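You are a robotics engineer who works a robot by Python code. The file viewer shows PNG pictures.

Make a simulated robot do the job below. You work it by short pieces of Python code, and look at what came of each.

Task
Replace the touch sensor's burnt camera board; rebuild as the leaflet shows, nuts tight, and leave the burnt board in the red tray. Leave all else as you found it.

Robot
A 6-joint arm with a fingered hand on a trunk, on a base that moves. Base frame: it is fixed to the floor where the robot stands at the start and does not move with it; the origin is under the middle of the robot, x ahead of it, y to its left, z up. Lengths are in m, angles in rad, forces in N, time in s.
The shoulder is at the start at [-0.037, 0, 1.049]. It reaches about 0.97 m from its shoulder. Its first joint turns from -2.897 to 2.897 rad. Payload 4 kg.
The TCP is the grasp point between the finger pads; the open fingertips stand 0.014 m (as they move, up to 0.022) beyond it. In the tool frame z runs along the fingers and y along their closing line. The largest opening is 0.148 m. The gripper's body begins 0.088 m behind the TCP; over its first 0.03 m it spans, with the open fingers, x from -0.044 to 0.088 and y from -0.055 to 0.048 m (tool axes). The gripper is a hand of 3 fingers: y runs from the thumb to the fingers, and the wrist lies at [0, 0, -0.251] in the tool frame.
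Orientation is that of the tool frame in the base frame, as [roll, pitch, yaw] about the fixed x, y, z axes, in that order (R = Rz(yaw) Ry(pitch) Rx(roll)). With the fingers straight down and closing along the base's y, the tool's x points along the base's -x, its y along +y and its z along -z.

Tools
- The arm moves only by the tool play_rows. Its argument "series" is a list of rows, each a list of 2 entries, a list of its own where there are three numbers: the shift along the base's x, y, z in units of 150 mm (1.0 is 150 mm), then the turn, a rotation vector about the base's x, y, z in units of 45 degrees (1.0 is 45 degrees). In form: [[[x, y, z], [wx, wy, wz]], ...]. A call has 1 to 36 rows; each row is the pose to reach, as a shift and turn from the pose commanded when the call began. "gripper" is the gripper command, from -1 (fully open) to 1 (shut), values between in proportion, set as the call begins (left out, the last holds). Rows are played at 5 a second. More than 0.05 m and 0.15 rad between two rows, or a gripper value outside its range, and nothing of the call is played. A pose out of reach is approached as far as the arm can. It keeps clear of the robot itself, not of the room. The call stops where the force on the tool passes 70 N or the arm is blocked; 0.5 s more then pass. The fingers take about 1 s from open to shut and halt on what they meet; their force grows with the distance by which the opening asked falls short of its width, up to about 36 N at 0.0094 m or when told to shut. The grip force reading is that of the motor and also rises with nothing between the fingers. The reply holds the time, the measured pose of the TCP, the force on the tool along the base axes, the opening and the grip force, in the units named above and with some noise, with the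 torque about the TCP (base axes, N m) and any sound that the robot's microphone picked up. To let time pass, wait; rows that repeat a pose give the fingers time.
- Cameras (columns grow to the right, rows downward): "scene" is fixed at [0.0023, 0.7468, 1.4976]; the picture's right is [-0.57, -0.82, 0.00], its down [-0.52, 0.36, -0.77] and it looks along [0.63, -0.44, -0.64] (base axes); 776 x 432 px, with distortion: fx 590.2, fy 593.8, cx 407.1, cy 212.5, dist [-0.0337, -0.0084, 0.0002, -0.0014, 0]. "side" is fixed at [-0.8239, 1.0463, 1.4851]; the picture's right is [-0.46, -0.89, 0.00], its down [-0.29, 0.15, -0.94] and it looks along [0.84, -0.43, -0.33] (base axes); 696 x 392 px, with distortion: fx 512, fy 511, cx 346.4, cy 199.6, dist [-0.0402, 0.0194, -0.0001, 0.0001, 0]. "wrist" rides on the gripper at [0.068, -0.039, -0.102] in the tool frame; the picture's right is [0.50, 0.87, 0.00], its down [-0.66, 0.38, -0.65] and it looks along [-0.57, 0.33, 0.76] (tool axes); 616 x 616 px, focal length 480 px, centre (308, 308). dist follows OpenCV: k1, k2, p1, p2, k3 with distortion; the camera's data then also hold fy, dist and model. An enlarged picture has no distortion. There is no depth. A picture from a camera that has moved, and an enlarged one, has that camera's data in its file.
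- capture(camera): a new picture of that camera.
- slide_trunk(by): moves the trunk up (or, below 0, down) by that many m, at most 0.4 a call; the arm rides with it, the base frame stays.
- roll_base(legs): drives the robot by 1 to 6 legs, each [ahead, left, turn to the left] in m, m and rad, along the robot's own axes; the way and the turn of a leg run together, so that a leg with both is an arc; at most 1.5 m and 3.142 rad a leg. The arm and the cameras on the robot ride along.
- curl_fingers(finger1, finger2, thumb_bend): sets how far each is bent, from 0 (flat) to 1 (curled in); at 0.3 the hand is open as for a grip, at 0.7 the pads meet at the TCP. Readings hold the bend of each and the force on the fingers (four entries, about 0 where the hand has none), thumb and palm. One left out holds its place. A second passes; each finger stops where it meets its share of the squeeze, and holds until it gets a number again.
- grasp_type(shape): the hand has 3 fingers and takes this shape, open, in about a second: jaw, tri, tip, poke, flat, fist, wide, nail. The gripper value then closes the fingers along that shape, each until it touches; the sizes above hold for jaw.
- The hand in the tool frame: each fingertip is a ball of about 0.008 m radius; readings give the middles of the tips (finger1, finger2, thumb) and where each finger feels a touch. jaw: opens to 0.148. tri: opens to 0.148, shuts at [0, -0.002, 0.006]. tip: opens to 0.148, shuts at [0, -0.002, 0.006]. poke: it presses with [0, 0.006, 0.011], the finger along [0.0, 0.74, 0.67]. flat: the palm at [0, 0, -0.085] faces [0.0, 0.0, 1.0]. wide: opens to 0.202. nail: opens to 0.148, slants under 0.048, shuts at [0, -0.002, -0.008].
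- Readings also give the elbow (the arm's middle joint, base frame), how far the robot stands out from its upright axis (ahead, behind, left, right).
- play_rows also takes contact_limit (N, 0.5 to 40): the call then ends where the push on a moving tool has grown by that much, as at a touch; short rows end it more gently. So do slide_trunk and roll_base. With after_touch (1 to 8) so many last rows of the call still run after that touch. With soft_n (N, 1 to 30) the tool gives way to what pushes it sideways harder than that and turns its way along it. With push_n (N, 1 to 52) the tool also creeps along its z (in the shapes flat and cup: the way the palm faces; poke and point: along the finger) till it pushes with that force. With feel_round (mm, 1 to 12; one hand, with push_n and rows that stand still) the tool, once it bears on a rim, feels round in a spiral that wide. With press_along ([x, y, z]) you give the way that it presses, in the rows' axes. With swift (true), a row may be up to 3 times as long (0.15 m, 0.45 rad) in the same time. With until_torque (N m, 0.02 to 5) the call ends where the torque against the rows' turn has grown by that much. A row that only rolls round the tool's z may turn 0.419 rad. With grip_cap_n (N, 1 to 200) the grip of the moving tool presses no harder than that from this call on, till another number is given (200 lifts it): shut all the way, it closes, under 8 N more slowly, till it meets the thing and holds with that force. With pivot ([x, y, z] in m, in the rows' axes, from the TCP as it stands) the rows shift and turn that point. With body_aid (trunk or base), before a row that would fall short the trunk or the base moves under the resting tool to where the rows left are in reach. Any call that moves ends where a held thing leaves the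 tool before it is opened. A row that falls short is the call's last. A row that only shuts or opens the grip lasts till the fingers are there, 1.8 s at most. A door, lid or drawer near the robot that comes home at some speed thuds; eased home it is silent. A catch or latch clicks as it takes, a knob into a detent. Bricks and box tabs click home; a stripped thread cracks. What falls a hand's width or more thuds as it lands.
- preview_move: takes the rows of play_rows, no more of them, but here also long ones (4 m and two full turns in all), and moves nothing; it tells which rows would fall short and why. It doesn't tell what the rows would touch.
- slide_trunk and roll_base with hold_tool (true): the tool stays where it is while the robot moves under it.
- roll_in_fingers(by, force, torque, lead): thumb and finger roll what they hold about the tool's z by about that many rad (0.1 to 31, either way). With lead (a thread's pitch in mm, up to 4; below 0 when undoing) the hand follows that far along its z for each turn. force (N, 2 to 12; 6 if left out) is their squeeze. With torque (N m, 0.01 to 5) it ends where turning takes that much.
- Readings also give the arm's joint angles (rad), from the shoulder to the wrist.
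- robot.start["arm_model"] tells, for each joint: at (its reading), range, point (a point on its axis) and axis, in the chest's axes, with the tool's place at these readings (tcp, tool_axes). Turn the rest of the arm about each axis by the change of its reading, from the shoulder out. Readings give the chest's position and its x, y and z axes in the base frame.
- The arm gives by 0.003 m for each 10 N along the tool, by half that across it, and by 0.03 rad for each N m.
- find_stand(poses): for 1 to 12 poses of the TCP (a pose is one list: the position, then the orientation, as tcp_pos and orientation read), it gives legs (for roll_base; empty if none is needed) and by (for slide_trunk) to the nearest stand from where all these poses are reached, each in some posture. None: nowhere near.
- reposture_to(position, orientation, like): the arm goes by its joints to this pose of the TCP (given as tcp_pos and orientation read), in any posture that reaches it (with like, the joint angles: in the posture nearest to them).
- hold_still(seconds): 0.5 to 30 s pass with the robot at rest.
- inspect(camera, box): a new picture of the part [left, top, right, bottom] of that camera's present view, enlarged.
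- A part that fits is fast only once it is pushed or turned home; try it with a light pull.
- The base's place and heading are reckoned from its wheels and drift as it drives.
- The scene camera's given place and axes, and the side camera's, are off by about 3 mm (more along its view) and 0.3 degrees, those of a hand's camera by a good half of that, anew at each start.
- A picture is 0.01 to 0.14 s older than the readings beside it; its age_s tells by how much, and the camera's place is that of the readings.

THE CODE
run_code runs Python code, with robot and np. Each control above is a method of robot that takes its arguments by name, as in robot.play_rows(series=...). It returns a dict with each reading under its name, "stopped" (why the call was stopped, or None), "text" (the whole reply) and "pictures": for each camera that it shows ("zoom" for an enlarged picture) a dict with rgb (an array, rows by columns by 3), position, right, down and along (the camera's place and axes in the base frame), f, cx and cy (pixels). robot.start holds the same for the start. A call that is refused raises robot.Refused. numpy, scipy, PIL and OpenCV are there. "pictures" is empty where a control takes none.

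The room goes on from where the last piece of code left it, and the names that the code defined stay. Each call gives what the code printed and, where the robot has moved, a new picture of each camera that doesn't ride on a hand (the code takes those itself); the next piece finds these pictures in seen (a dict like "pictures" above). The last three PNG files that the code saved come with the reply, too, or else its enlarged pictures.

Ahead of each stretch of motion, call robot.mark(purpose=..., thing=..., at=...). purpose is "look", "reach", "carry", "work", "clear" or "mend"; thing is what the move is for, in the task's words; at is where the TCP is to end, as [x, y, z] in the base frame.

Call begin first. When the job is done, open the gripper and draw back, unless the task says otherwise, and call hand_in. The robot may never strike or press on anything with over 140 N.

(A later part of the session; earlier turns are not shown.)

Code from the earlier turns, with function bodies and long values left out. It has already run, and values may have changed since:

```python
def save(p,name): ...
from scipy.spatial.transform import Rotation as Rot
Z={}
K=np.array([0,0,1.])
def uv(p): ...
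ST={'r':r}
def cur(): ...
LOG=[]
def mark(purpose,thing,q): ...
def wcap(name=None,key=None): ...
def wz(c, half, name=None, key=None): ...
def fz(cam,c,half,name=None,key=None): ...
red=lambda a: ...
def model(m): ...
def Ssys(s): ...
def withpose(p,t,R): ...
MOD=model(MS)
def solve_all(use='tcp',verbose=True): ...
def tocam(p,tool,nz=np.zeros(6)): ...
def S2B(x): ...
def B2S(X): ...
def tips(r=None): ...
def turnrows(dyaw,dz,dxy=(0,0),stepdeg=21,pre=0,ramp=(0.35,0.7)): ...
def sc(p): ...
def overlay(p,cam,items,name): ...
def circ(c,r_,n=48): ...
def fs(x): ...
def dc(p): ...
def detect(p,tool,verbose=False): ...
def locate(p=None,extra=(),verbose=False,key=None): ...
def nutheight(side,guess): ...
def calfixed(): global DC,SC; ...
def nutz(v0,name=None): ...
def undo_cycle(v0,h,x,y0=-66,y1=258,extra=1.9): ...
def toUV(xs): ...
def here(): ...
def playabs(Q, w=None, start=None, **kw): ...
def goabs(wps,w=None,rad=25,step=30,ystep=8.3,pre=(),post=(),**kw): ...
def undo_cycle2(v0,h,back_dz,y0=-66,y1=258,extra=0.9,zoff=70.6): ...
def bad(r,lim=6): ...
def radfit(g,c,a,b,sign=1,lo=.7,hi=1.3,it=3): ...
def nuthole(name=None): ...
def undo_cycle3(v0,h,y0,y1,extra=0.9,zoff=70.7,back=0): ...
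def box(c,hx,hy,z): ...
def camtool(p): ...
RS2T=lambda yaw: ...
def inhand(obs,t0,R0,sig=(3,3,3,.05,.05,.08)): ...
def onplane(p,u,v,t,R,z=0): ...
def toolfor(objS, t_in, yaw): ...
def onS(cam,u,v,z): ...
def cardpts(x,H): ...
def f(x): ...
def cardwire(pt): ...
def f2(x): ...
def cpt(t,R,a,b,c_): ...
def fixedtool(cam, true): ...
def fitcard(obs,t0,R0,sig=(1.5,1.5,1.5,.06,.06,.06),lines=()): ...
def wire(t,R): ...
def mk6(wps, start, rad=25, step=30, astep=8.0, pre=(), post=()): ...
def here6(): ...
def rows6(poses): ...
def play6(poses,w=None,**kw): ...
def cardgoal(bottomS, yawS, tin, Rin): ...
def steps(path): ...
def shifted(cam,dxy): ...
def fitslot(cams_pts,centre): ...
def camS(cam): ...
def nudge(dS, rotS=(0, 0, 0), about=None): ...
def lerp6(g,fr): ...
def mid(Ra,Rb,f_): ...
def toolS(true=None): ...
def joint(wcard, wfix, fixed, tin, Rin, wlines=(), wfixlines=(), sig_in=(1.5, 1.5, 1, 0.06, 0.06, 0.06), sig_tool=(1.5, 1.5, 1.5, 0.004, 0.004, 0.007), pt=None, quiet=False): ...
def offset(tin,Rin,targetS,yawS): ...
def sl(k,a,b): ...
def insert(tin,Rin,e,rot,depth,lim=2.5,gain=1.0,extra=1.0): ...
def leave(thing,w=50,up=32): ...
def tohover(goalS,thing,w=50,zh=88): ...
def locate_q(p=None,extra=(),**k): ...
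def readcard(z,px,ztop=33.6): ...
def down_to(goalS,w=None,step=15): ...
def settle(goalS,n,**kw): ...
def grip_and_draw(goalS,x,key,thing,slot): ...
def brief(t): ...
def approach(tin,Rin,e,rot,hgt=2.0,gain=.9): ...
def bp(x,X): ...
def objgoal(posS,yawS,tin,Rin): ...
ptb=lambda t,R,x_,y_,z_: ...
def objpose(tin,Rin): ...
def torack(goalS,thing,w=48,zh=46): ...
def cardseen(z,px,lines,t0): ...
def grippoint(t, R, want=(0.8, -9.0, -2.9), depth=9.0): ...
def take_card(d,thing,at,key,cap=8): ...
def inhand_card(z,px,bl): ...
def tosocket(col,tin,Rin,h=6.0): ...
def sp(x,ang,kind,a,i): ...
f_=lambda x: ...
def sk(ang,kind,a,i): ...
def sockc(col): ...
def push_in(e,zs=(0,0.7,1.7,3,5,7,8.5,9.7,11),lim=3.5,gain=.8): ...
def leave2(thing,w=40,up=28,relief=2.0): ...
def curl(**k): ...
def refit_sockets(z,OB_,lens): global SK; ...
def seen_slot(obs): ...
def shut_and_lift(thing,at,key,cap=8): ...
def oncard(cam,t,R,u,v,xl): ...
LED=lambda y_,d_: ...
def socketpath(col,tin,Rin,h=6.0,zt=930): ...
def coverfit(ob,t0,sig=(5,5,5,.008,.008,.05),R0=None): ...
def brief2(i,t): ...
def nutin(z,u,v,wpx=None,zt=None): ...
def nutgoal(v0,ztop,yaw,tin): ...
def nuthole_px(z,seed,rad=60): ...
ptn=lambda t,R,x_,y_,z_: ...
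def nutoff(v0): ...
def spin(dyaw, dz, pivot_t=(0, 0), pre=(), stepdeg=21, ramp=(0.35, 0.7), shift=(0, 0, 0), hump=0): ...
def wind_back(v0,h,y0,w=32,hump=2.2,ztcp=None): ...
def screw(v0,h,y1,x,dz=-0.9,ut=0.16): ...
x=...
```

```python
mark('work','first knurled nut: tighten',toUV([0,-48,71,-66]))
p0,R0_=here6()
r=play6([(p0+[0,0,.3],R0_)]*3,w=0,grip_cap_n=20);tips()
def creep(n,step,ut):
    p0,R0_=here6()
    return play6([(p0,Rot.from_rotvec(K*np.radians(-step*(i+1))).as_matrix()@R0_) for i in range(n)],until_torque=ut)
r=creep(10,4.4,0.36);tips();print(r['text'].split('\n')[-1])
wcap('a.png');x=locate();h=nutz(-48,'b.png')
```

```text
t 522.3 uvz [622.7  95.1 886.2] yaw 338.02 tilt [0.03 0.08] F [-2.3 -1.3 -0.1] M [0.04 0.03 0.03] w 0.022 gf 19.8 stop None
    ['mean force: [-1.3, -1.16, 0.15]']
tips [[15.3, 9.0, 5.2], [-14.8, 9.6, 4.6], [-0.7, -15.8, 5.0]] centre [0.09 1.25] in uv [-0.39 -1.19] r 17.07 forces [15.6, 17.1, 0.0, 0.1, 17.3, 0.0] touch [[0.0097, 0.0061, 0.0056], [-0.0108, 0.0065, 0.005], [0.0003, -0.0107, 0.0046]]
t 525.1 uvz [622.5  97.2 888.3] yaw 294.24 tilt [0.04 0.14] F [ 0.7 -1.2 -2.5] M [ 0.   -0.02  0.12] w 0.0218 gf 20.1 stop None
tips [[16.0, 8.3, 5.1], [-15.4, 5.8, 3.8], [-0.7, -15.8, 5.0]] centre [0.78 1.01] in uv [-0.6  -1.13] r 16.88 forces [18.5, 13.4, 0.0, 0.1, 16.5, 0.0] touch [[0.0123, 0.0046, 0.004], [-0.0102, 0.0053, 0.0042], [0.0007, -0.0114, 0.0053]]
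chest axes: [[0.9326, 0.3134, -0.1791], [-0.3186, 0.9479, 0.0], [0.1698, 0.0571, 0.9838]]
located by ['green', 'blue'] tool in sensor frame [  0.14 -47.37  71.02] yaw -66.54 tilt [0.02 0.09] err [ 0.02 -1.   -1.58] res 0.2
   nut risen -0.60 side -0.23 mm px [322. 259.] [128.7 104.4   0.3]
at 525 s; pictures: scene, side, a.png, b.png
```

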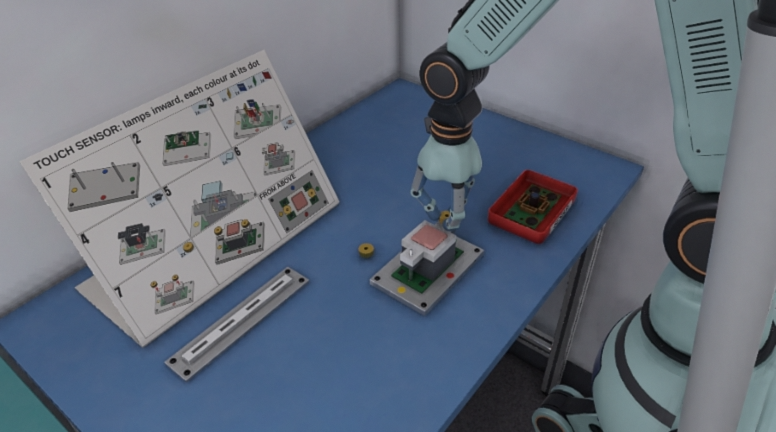

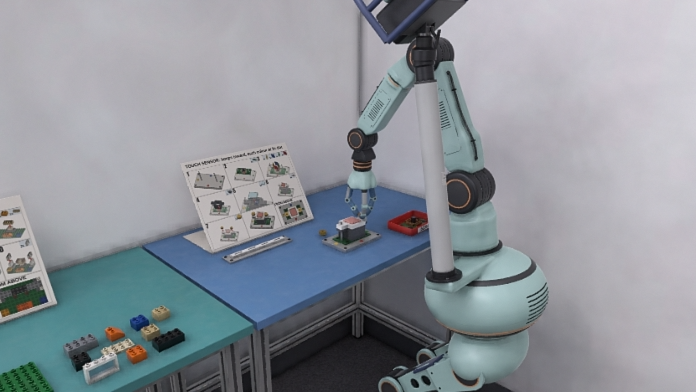

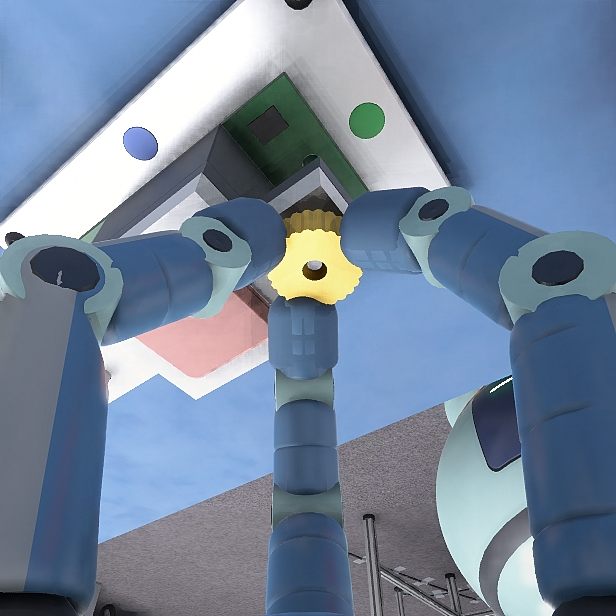

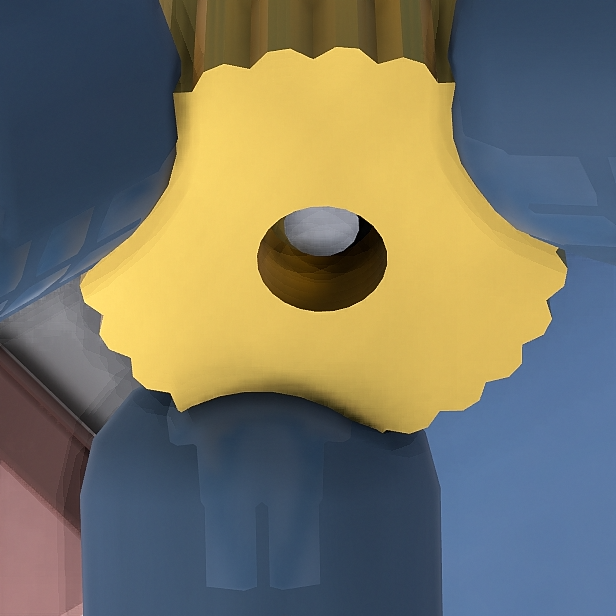

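```python
x=wind_back(-48,0,200,w=35,ztcp=71.4)
if x is not None:
    h=nutz(-48,'c.png')
    d=np.array([(0-x[0])*.7,(-48-x[1])*.7,(71.4-x[2])*.8]);g=nudge(d)
    r=play6(lerp6(g,(.6,1,1,1,1)),w=0,grip_cap_n=20);tips()
    wcap();wz((312,280),60,'a.png','T0')
    r=creep(34,7,0.3);tips();print(r['text'].split('\n')[-1])
    wcap();x=locate();h=nutz(-48,'b.png')
```

```text
t 529.7 uvz [621.6  96.2 889.4] yaw 199.53 tilt [-0.15 -0.09] F [-0.3  0.2  0.1] M [-0.02 -0.02  0.01] w 0.0355 gf 0.0 stop None
located by ['green', 'scrBR'] tool in sensor frame [ -0.33 -47.19  73.86] yaw 198.97 tilt [-0.12 -0.09] err [0.48 0.13 0.17] res 0.2
   nut risen -0.34 side 0.04 mm px [300.5 227.8] [127.3 104.5   0.2]
t 531.2 uvz [621.9  95.4 887. ] yaw 199.59 tilt [-0.1  -0.07] F [2.  2.1 0.2] M [ 0.04 -0.    0.06] w 0.0192 gf 19.9 stop None
    ['mean force: [0.9, 1.56, 0.87]']
tips [[14.8, 9.5, 7.1], [-15.2, 8.1, 5.9], [-0.4, -16.2, 5.5]] centre [0.17 0.81] in uv [-0.43  0.7 ] r 17.02 forces [17.1, 16.4, 0.1, 0.0, 16.3, 0.1] touch [[0.0105, 0.0057, 0.0057], [-0.0116, 0.0074, 0.0063], [0.0004, -0.0126, 0.0056]]
t 537.2 uvz [621.9  96.8 886.3] yaw 50.55 tilt [-0.04  0.18] F [-0.1  3.9  0.1] M [-0.   -0.01  0.32] w 0.0186 gf 20.1 stop stopped in row 22: the torque grew by the amount asked; the commanded pose is now the measured one
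    ['stopped in row 22: the torque grew by the amount asked; the commanded pose is now the measured one']
tips [[13.5, 7.6, 5.0], [-15.8, 7.3, 5.5], [-0.4, -16.2, 5.5]] centre [-1.08  0.15] in uv [-0.56 -0.93] r 16.37 forces [19.2, 22.2, 0.0, 0.0, 16.8, 0.0] touch [[0.0089, 0.0063, 0.0051], [-0.0122, 0.0048, 0.0061], [-0.0009, -0.0112, 0.006]]
stopped in row 22: the torque grew by the amount asked; the commanded pose is now the measured one
located by [] tool in sensor frame [ -0.5  -46.68  70.59] yaw 49.74 tilt [-0.04  0.18] err [0. 0. 0.] res None
   nut risen -0.76 side -1.25 mm px [304.3 284.8] [126.7 102.4   0.2]
at 537 s; pictures: scene, side, c.png, a.png, b.png
```

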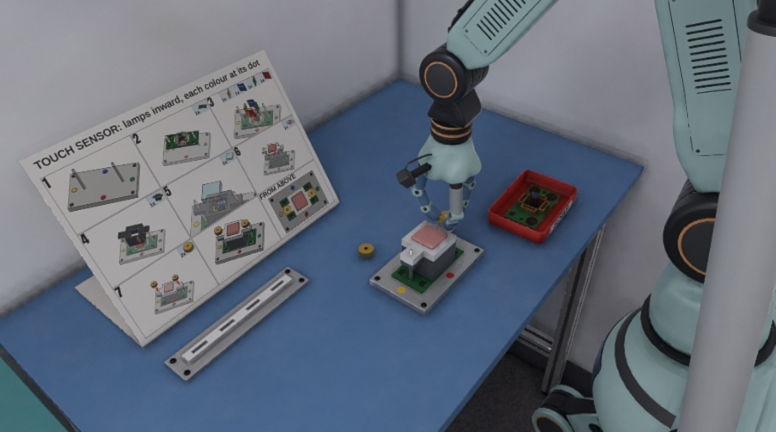

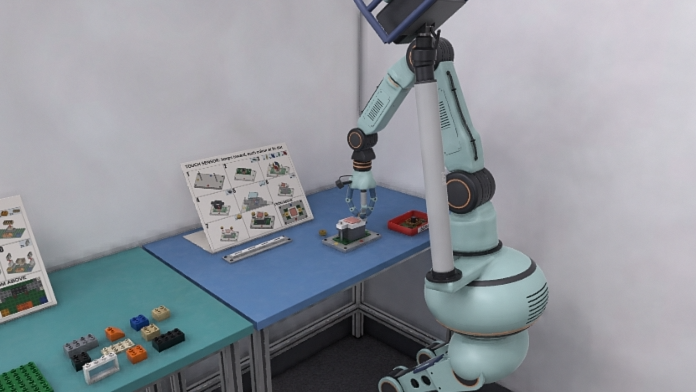

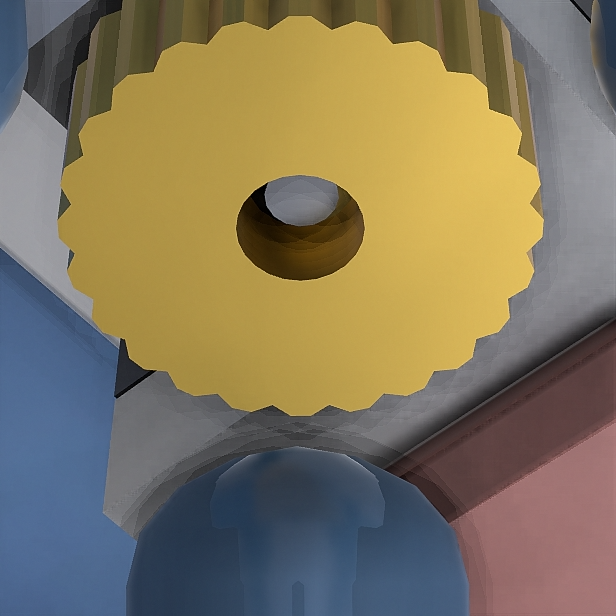

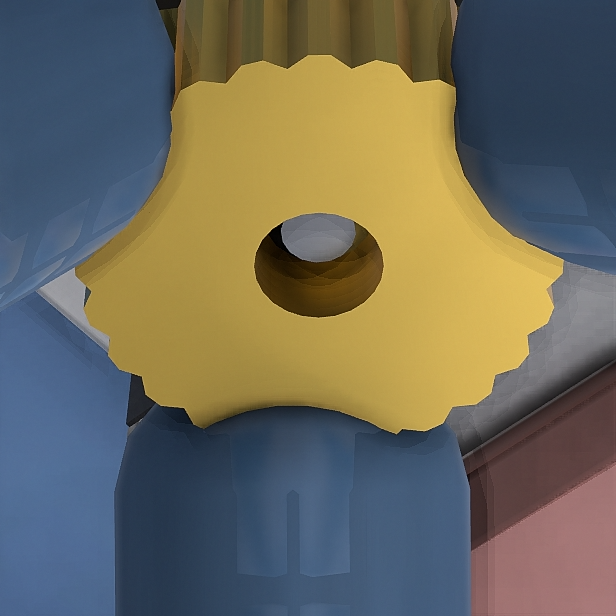

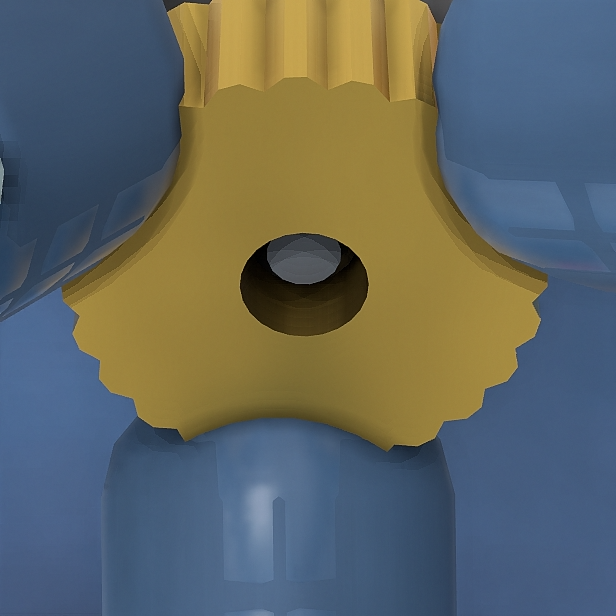

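```python
for k in('db','d9','sb','s6','s7','s9','s10'): print(k,Z[k]['f'],Z[k]['cx'],Z[k]['cy'],Z[k]['rgb'].shape,Z[k]['along'].round(4))
save(Z['db'],'a.png');save(Z['d9'],'b.png');fz('side',(622,143,860),20,'c.png','T1d');print(Z['T1d']['f'],Z['T1d']['cx'],Z['T1d']['cy'],Z['T1d']['along'].round(4))
```

```text
db 5932.4 248.1 155.2 (390, 696, 3) [ 0.8396 -0.4317 -0.3298]
d9 4521.5 245.2 102.3 (390, 696, 3) [ 0.8396 -0.4317 -0.3298]
sb 4693.8 384.5 692.8 (436, 776, 3) [ 0.6319 -0.4414 -0.6371]
s6 3659.1 173.9 165.4 (436, 776, 3) [ 0.6319 -0.4414 -0.6371]
s7 3659.1 173.9 165.4 (436, 776, 3) [ 0.6319 -0.4414 -0.6371]
s9 3659.1 173.9 165.4 (436, 776, 3) [ 0.6319 -0.4414 -0.6371]
s10 3659.1 173.9 165.4 (436, 776, 3) [ 0.6319 -0.4414 -0.6371]
4976.5 317.6 -14.0 [ 0.8396 -0.4317 -0.3298]
at 537 s; pictures: a.png, b.png, c.png
```

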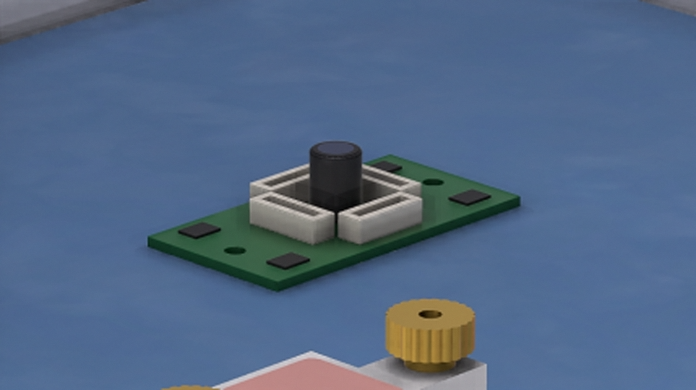

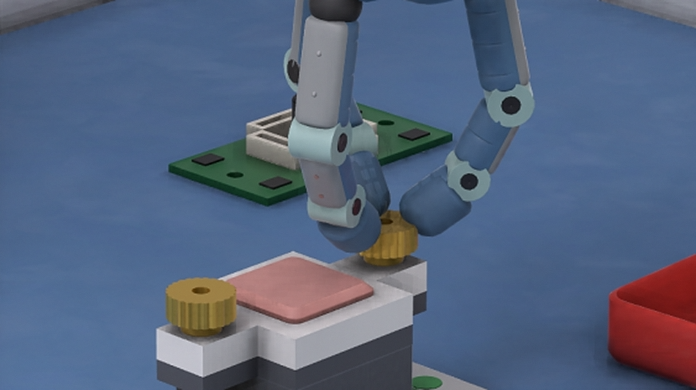

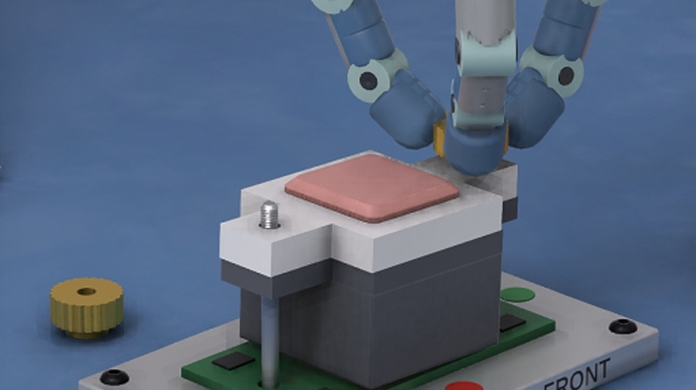

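```python
mark('mend','first knurled nut: back off till the stack lies flat',toUV([0,-48,71.3,200]))
ST['true']=cur()
r=play6(spin(150,0.35,shift=(0,-0.6,0),stepdeg=14));tips()
wcap();x=locate();h=nutz(-48,'b.png');fz('side',(622,143,850),20,'c.png','T2d');save(Z['K7d'],'a.png')
```

```text
t 540.1 uvz [623.6  92.4 884.3] yaw 199.59 tilt [-0.13 -0.14] F [ -1.3 -11.6   0.3] M [-0.02  0.06 -0.07] w 0.0145 gf 20.2 stop None
tips [[-8.7, 16.9, -2.1], [-7.8, -10.3, -2.1], [-0.6, -13.5, 4.1]] centre [2.72 3.66] in uv [-3.79  2.54] r 17.48 forces [17.2, 22.0, 0.0, 0.0, 26.1, 0.1] touch [[-0.0096, 0.0135, 0.0063], [-0.0066, -0.0091, 0.0053], [-0.0031, -0.0099, 0.0052]]
located by ['red', 'green', 'scrBR'] tool in sensor frame [ -0.9  -51.52  69.53] yaw 198.64 tilt [-0.19 -0.14] err [-2.06 -0.41  0.94] res 0.4
   nut risen -1.38 side -0.02 mm px [345.7 320.9] [128.1 102.5   0.4]
at 540 s; pictures: scene, side, b.png, c.png, a.png
```

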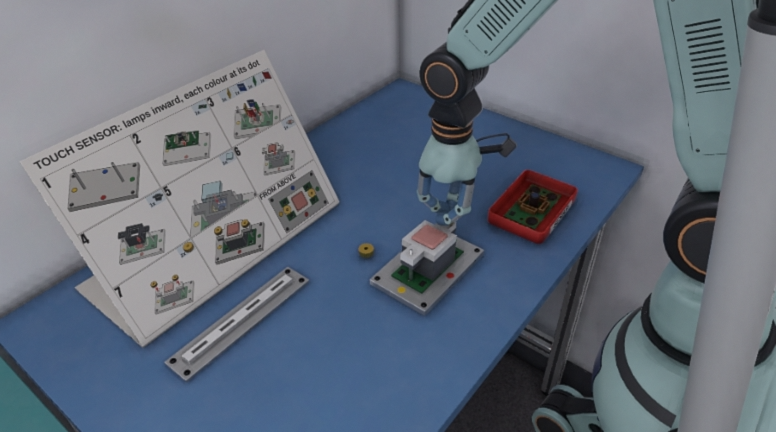

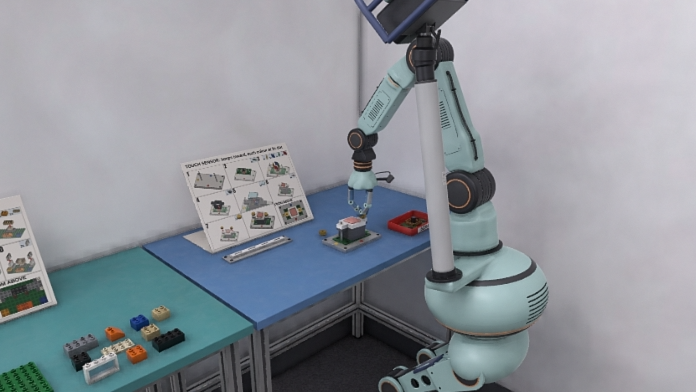

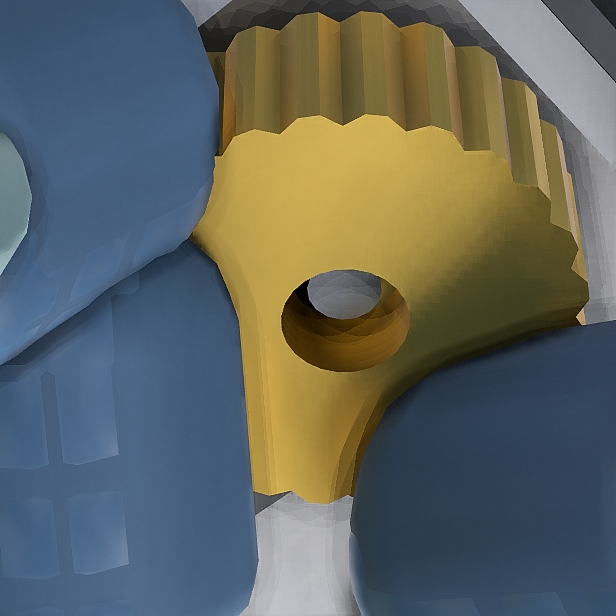

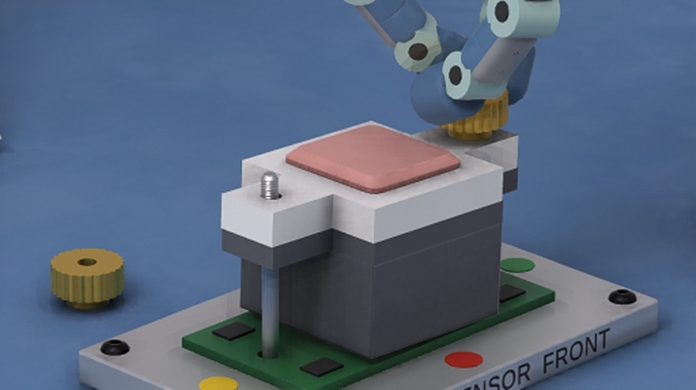

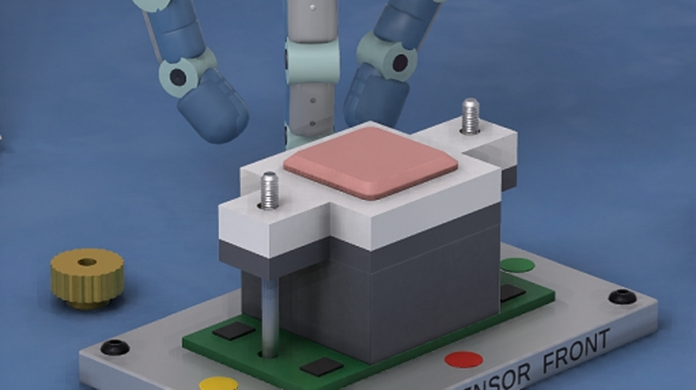

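```python
import inspect as _i
wcap('a.png')
z=fz('side',(622,143,850),20,'b.png')
z=fz('scene',tuple(uv(S2B([0,0,60]))*1000),40,'c.png')
for l in LOG[-6:]: print(l[:900]); print('--')
```

```text
t: 522.3
tcp_pos: [0.5638, 0.2809, 0.8862]
orientation: [-3.14, 0.0, -0.073]
contact_force: [-1.8, -1.9, -0.1]
mean force: [-1.3, -1.16, 0.15]
moment: [0.03, 0.04, 0.03]
gripper_width: 0.022
gripper_force: 19.8
shape: tip
bend: [0.66, 0.65, 0.65]
finger forces: [15.6, 17.1, 0.0, 0.1, 17.3, 0.0]
fingertips: [[0.0153, 0.009, 0.0052], [-0.0148, 0.0096, 0.0046], [-0.0007, -0.0158, 0.005]]
touch: [[0.0097, 0.0061, 0.0056], [-0.0108, 0.0065, 0.005], [0.0003, -0.0107, 0.0046]]
joint angles: [-0.065, 0.108, 0.0, 2.232, -0.016, 0.621, 2.046]
elbow: [0.3483, 0.1893, 1.3985]
joints allow a turn about the tool's z of: [0.873, -5.061]
trunk travel left (down, up): [-0.2, 0.117]
robot x, y, heading: [0.2537, 0.1519, 0.326]
stands out: [0.444, 0.309, 0.347, 0.26]
chest position: [0.1878, 0.1307, 1.0549]
chest axes: [[0.9326, 0.3134, -0.1788], [-0.3186, 0.9479, 0.0001], [0.1695, 0.0569, 0.9839]]
--
t: 525.1
tcp_pos: [0.563, 0.2828, 0.8883]
orientation: [-3.14, 0.002, -0.837]
contact_force: [1.0, -0.9, -2.5]
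moment: [0.01, -0.02, 0.12]
gripper_width: 0.0218
gripper_force: 20.1
shape: tip
bend: [0.65, 0.66, 0.65]
finger forces: [18.5, 13.4, 0.0, 0.1, 16.5, 0.0]
fingertips: [[0.016, 0.0083, 0.0051], [-0.0154, 0.0058, 0.0038], [-0.0007, -0.0158, 0.005]]
touch: [[0.0123, 0.0046, 0.004], [-0.0102, 0.0053, 0.0042], [0.0007, -0.0114, 0.0053]]
joint angles: [-0.068, 0.106, 0.0, 2.234, -0.019, 0.62, 2.815]
elbow: [0.3528, 0.1885, 1.3964]
joints allow a turn about the tool's z of: [0.175, -5.76]
trunk travel left (down, up): [-0.2, 0.117]
robot x, y, heading: [0.2537, 0.1519, 0.326]
stands out: [0.426, 0.309, 0.347, 0.26]
chest position: [0.1881, 0.131, 1.0549]
chest axes: [[0.9326, 0.3134, -0.1791], [-0.3186, 0.9479, 0.0], [0.1698, 0.0571, 0.9838]]
--
t: 529.7
tcp_pos: [0.5624, 0.2816, 0.8894]
orientation: [-3.141, -0.003, -2.49]
contact_force: [-0.3, 0.1, 0.1]
moment: [-0.01, -0.02, 0.01]
gripper_width: 0.0355
gripper_force: 0.0
shape: tip
bend: [0.61, 0.61, 0.6]
finger forces: [0.1, 0.0, 0.0, 0.0, 0.1, 0.1]
fingertips: [[0.0224, 0.0122, 0.0061], [-0.0216, 0.0113, 0.006], [0.0002, -0.0253, 0.0049]]
joint angles: [-0.066, 0.105, 0.0, 2.229, -0.021, 0.632, -1.815]
elbow: [0.3477, 0.1922, 1.3984]
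joints allow a turn about the tool's z of: [4.712, -1.222]
trunk travel left (down, up): [-0.2, 0.117]
robot x, y, heading: [0.2537, 0.1519, 0.326]
stands out: [0.388, 0.309, 0.347, 0.26]
chest position: [0.1879, 0.1308, 1.0549]
chest axes: [[0.9326, 0.3135, -0.1788], [-0.3186, 0.9479, 0.0], [0.1695, 0.057, 0.9839]]
--
t: 531.2
tcp_pos: [0.563, 0.281, 0.887]
orientation: [-3.141, -0.002, -2.489]
contact_force: [1.3, 2.6, 0.2]
mean force: [0.9, 1.56, 0.87]
moment: [0.04, 0.01, 0.06]
gripper_width: 0.0192
gripper_force: 19.9
shape: tip
bend: [0.65, 0.65, 0.65]
finger forces: [17.1, 16.4, 0.1, 0.0, 16.3, 0.1]
fingertips: [[0.0148, 0.0095, 0.0071], [-0.0152, 0.0081, 0.0059], [-0.0004, -0.0162, 0.0055]]
touch: [[0.0105, 0.0057, 0.0057], [-0.0116, 0.0074, 0.0063], [0.0004, -0.0126, 0.0056]]
joint angles: [-0.063, 0.108, 0.0, 2.232, -0.019, 0.625, -1.822]
elbow: [0.3502, 0.192, 1.3971]
joints allow a turn about the tool's z of: [4.712, -1.222]
trunk travel left (down, up): [-0.2, 0.117]
robot x, y, heading: [0.2537, 0.152, 0.326]
stands out: [0.388, 0.309, 0.347, 0.26]
chest position: [0.1881, 0.1311, 1.0549]
chest axes: [[0.9326, 0.3134, -0.1791], [-0.3186, 0.9479, -0.0001], [0.1698, 0.0572, 0.9838]]
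--
t: 537.2
tcp_pos: [0.5625, 0.2823, 0.8863]
orientation: [-3.139, -0.002, 1.193]
contact_force: [-1.3, 3.7, 0.1]
moment: [0.0, -0.01, 0.32]
gripper_width: 0.0186
gripper_force: 20.1
shape: tip
bend: [0.66, 0.65, 0.65]
finger forces: [19.2, 22.2, 0.0, 0.0, 16.8, 0.0]
fingertips: [[0.0135, 0.0076, 0.005], [-0.0158, 0.0073, 0.0055], [-0.0004, -0.0162, 0.0055]]
touch: [[0.0089, 0.0063, 0.0051], [-0.0122, 0.0048, 0.0061], [-0.0009, -0.0112, 0.006]]
joint angles: [-0.066, 0.11, 0.0, 2.232, -0.012, 0.623, 0.775]
elbow: [0.3502, 0.192, 1.3971]
joints allow a turn about the tool's z of: [2.094, -3.665]
trunk travel left (down, up): [-0.2, 0.117]
robot x, y, heading: [0.2537, 0.1519, 0.326]
stands out: [0.396, 0.309, 0.348, 0.26]
chest position: [0.1879, 0.1312, 1.0549]
chest axes: [[0.9327, 0.3133, -0.1789], [-0.3185, 0.9479, -0.0004], [0.1695, 0.0574, 0.9839]]
stopped in row 22: the torque grew b
--
t: 540.1
tcp_pos: [0.5655, 0.2786, 0.8843]
orientation: [-3.14, -0.003, -2.489]
contact_force: [2.3, -11.4, 0.3]
moment: [-0.04, 0.05, -0.07]
gripper_width: 0.0145
gripper_force: 20.2
shape: tip
bend: [0.74, 0.74, 0.65]
finger forces: [17.2, 22.0, 0.0, 0.0, 26.1, 0.1]
fingertips: [[-0.0087, 0.0169, -0.0021], [-0.0078, -0.0103, -0.0021], [-0.0006, -0.0135, 0.0041]]
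touch: [[-0.0096, 0.0135, 0.0063], [-0.0066, -0.0091, 0.0053], [-0.0031, -0.0099, 0.0052]]
joint angles: [-0.061, 0.112, 0.0, 2.232, -0.028, 0.621, -1.817]
elbow: [0.3525, 0.1885, 1.3961]
joints allow a turn about the tool's z of: [4.712, -1.222]
trunk travel left (down, up): [-0.2, 0.117]
robot x, y, heading: [0.2537, 0.1519, 0.326]
stands out: [0.388, 0.309, 0.346, 0.26]
chest position: [0.1881, 0.1307, 1.0535]
chest axes: [[0.9326, 0.3136, -0.1789], [-0.3185, 0.9479, 0.0011], [0.1699, 0.056, 0.9839]]
--
at 540 s; pictures: a.png, b.png, c.png
```

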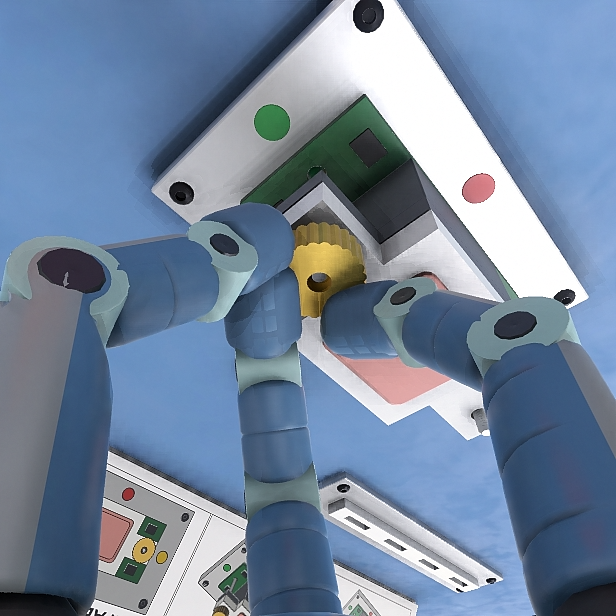

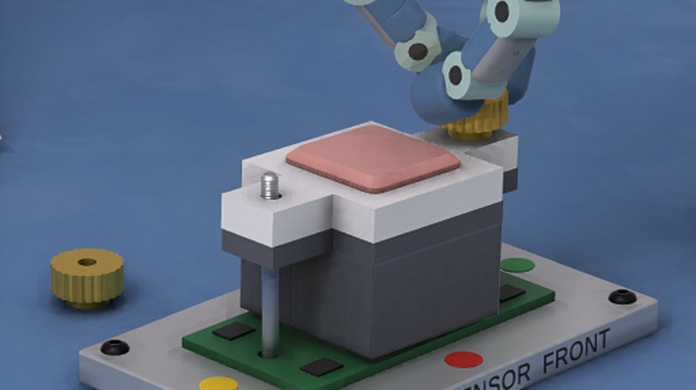

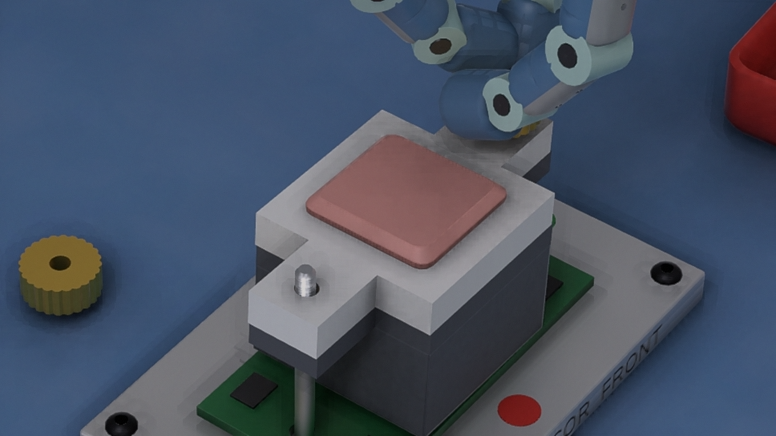

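```python
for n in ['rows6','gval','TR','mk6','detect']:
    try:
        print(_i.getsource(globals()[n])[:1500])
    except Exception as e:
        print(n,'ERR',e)
print(toolS()[0], toolS(cur())[0], here())
print([ (k,v) for k,v in MOD.items()])
```

```text
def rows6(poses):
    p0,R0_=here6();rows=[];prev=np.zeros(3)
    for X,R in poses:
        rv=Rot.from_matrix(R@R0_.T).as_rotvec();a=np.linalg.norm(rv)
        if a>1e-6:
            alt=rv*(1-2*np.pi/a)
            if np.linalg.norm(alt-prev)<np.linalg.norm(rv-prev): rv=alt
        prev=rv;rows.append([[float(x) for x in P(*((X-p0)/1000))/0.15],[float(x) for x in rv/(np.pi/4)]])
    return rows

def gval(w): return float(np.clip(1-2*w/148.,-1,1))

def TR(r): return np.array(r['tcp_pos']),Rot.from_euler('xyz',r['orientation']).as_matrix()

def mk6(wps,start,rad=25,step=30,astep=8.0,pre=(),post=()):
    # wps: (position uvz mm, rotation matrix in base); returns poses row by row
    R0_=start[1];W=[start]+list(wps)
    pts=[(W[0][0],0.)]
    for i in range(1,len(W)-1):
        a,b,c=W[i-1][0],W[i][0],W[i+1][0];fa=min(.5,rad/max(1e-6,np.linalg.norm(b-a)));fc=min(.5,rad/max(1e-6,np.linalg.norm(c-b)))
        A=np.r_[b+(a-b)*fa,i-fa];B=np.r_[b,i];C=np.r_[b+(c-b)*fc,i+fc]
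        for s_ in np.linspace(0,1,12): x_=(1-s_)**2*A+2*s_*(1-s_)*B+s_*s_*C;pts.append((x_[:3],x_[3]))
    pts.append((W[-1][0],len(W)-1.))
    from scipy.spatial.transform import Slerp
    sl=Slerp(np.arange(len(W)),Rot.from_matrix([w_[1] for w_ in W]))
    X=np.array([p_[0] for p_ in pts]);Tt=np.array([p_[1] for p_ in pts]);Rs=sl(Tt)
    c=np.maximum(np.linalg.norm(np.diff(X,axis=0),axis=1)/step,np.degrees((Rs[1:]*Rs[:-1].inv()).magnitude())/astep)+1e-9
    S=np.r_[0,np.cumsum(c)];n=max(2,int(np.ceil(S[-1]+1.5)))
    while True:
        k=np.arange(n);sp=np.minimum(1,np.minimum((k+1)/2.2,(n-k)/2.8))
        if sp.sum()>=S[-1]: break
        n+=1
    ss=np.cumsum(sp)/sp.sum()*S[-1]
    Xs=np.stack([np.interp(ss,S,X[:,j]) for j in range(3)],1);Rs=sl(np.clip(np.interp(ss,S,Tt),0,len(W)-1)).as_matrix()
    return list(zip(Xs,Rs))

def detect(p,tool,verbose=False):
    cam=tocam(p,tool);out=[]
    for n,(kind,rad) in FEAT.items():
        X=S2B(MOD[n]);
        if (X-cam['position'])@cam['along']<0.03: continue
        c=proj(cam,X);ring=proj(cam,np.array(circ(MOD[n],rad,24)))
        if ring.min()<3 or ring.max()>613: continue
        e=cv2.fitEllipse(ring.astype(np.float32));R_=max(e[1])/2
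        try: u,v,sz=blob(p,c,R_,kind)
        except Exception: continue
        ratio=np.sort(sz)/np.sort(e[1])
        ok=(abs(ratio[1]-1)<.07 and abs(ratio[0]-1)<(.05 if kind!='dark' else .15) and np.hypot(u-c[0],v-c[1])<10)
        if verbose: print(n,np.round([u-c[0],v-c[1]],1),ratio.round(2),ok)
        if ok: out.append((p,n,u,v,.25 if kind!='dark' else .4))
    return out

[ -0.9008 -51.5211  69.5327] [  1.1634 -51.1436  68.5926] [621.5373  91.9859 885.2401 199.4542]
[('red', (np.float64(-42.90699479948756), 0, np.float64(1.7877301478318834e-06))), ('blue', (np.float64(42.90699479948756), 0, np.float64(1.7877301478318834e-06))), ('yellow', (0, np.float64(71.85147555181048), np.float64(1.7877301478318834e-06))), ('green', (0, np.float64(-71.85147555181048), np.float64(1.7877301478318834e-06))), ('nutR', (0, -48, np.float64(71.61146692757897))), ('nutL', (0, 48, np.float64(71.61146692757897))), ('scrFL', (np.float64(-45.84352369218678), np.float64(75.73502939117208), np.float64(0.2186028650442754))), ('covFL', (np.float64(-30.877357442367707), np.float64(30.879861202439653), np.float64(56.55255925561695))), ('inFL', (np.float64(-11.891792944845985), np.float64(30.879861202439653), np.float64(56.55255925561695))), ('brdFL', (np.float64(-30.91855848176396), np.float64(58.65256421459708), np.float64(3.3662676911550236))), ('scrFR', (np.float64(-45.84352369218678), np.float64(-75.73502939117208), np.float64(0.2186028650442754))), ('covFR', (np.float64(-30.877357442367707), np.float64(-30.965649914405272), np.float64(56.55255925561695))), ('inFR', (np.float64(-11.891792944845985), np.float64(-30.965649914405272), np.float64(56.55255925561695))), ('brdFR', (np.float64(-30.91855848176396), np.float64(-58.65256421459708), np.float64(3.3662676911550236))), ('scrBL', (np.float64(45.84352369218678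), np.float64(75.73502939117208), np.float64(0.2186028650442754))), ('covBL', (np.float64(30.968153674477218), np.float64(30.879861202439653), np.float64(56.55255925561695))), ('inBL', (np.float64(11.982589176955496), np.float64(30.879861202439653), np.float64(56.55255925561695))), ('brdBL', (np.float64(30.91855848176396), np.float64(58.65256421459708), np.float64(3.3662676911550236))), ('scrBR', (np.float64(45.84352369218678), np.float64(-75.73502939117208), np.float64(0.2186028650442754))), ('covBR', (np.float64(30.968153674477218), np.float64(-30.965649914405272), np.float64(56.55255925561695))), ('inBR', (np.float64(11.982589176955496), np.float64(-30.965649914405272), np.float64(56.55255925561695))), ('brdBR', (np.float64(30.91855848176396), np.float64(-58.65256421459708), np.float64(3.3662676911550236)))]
at 540 s; pictures: none, as the robot has not moved
```

```python
p0,R0_=here6()
mark('mend','right nut',uv(S2B([0,-48,72]))*1000)
r=play6([(p0,R0_)]*3+[(p0+[0,0,1.0],R0_)]*2,w=40);tips()
wcap('a.png');x=locate()
h=nutz(-48,'b.png')
z=fz('side',(622,143,850),20,'c.png','T3d')
```

```text
t 543.4 uvz [623.2  96.  888.7] yaw 200.34 tilt [-0.24 -0.19] F [-1.   0.1  0. ] M [ 0.05 -0.02  0.02] w 0.0395 gf 0.1 stop None
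tips [[24.2, 13.7, 5.8], [-25.3, 14.4, 6.0], [-0.1, -27.7, 5.9]] centre [-0.74  0.51] in uv [0.52 0.73] r 28.22 forces [0.1, 0.0, 0.0, 0.0, 0.0, 0.1] touch None
located by ['green'] tool in sensor frame [ -0.09 -48.24  72.64] yaw 199.47 tilt [-0.27 -0.2 ] err [-0.88 -0.71 -0.36] res 0.1
   nut risen -0.52 side -0.15 mm px [313.3 249.4] [127.6 104.4   0.2]
at 543 s; pictures: scene, side, a.png, b.png, c.png
```

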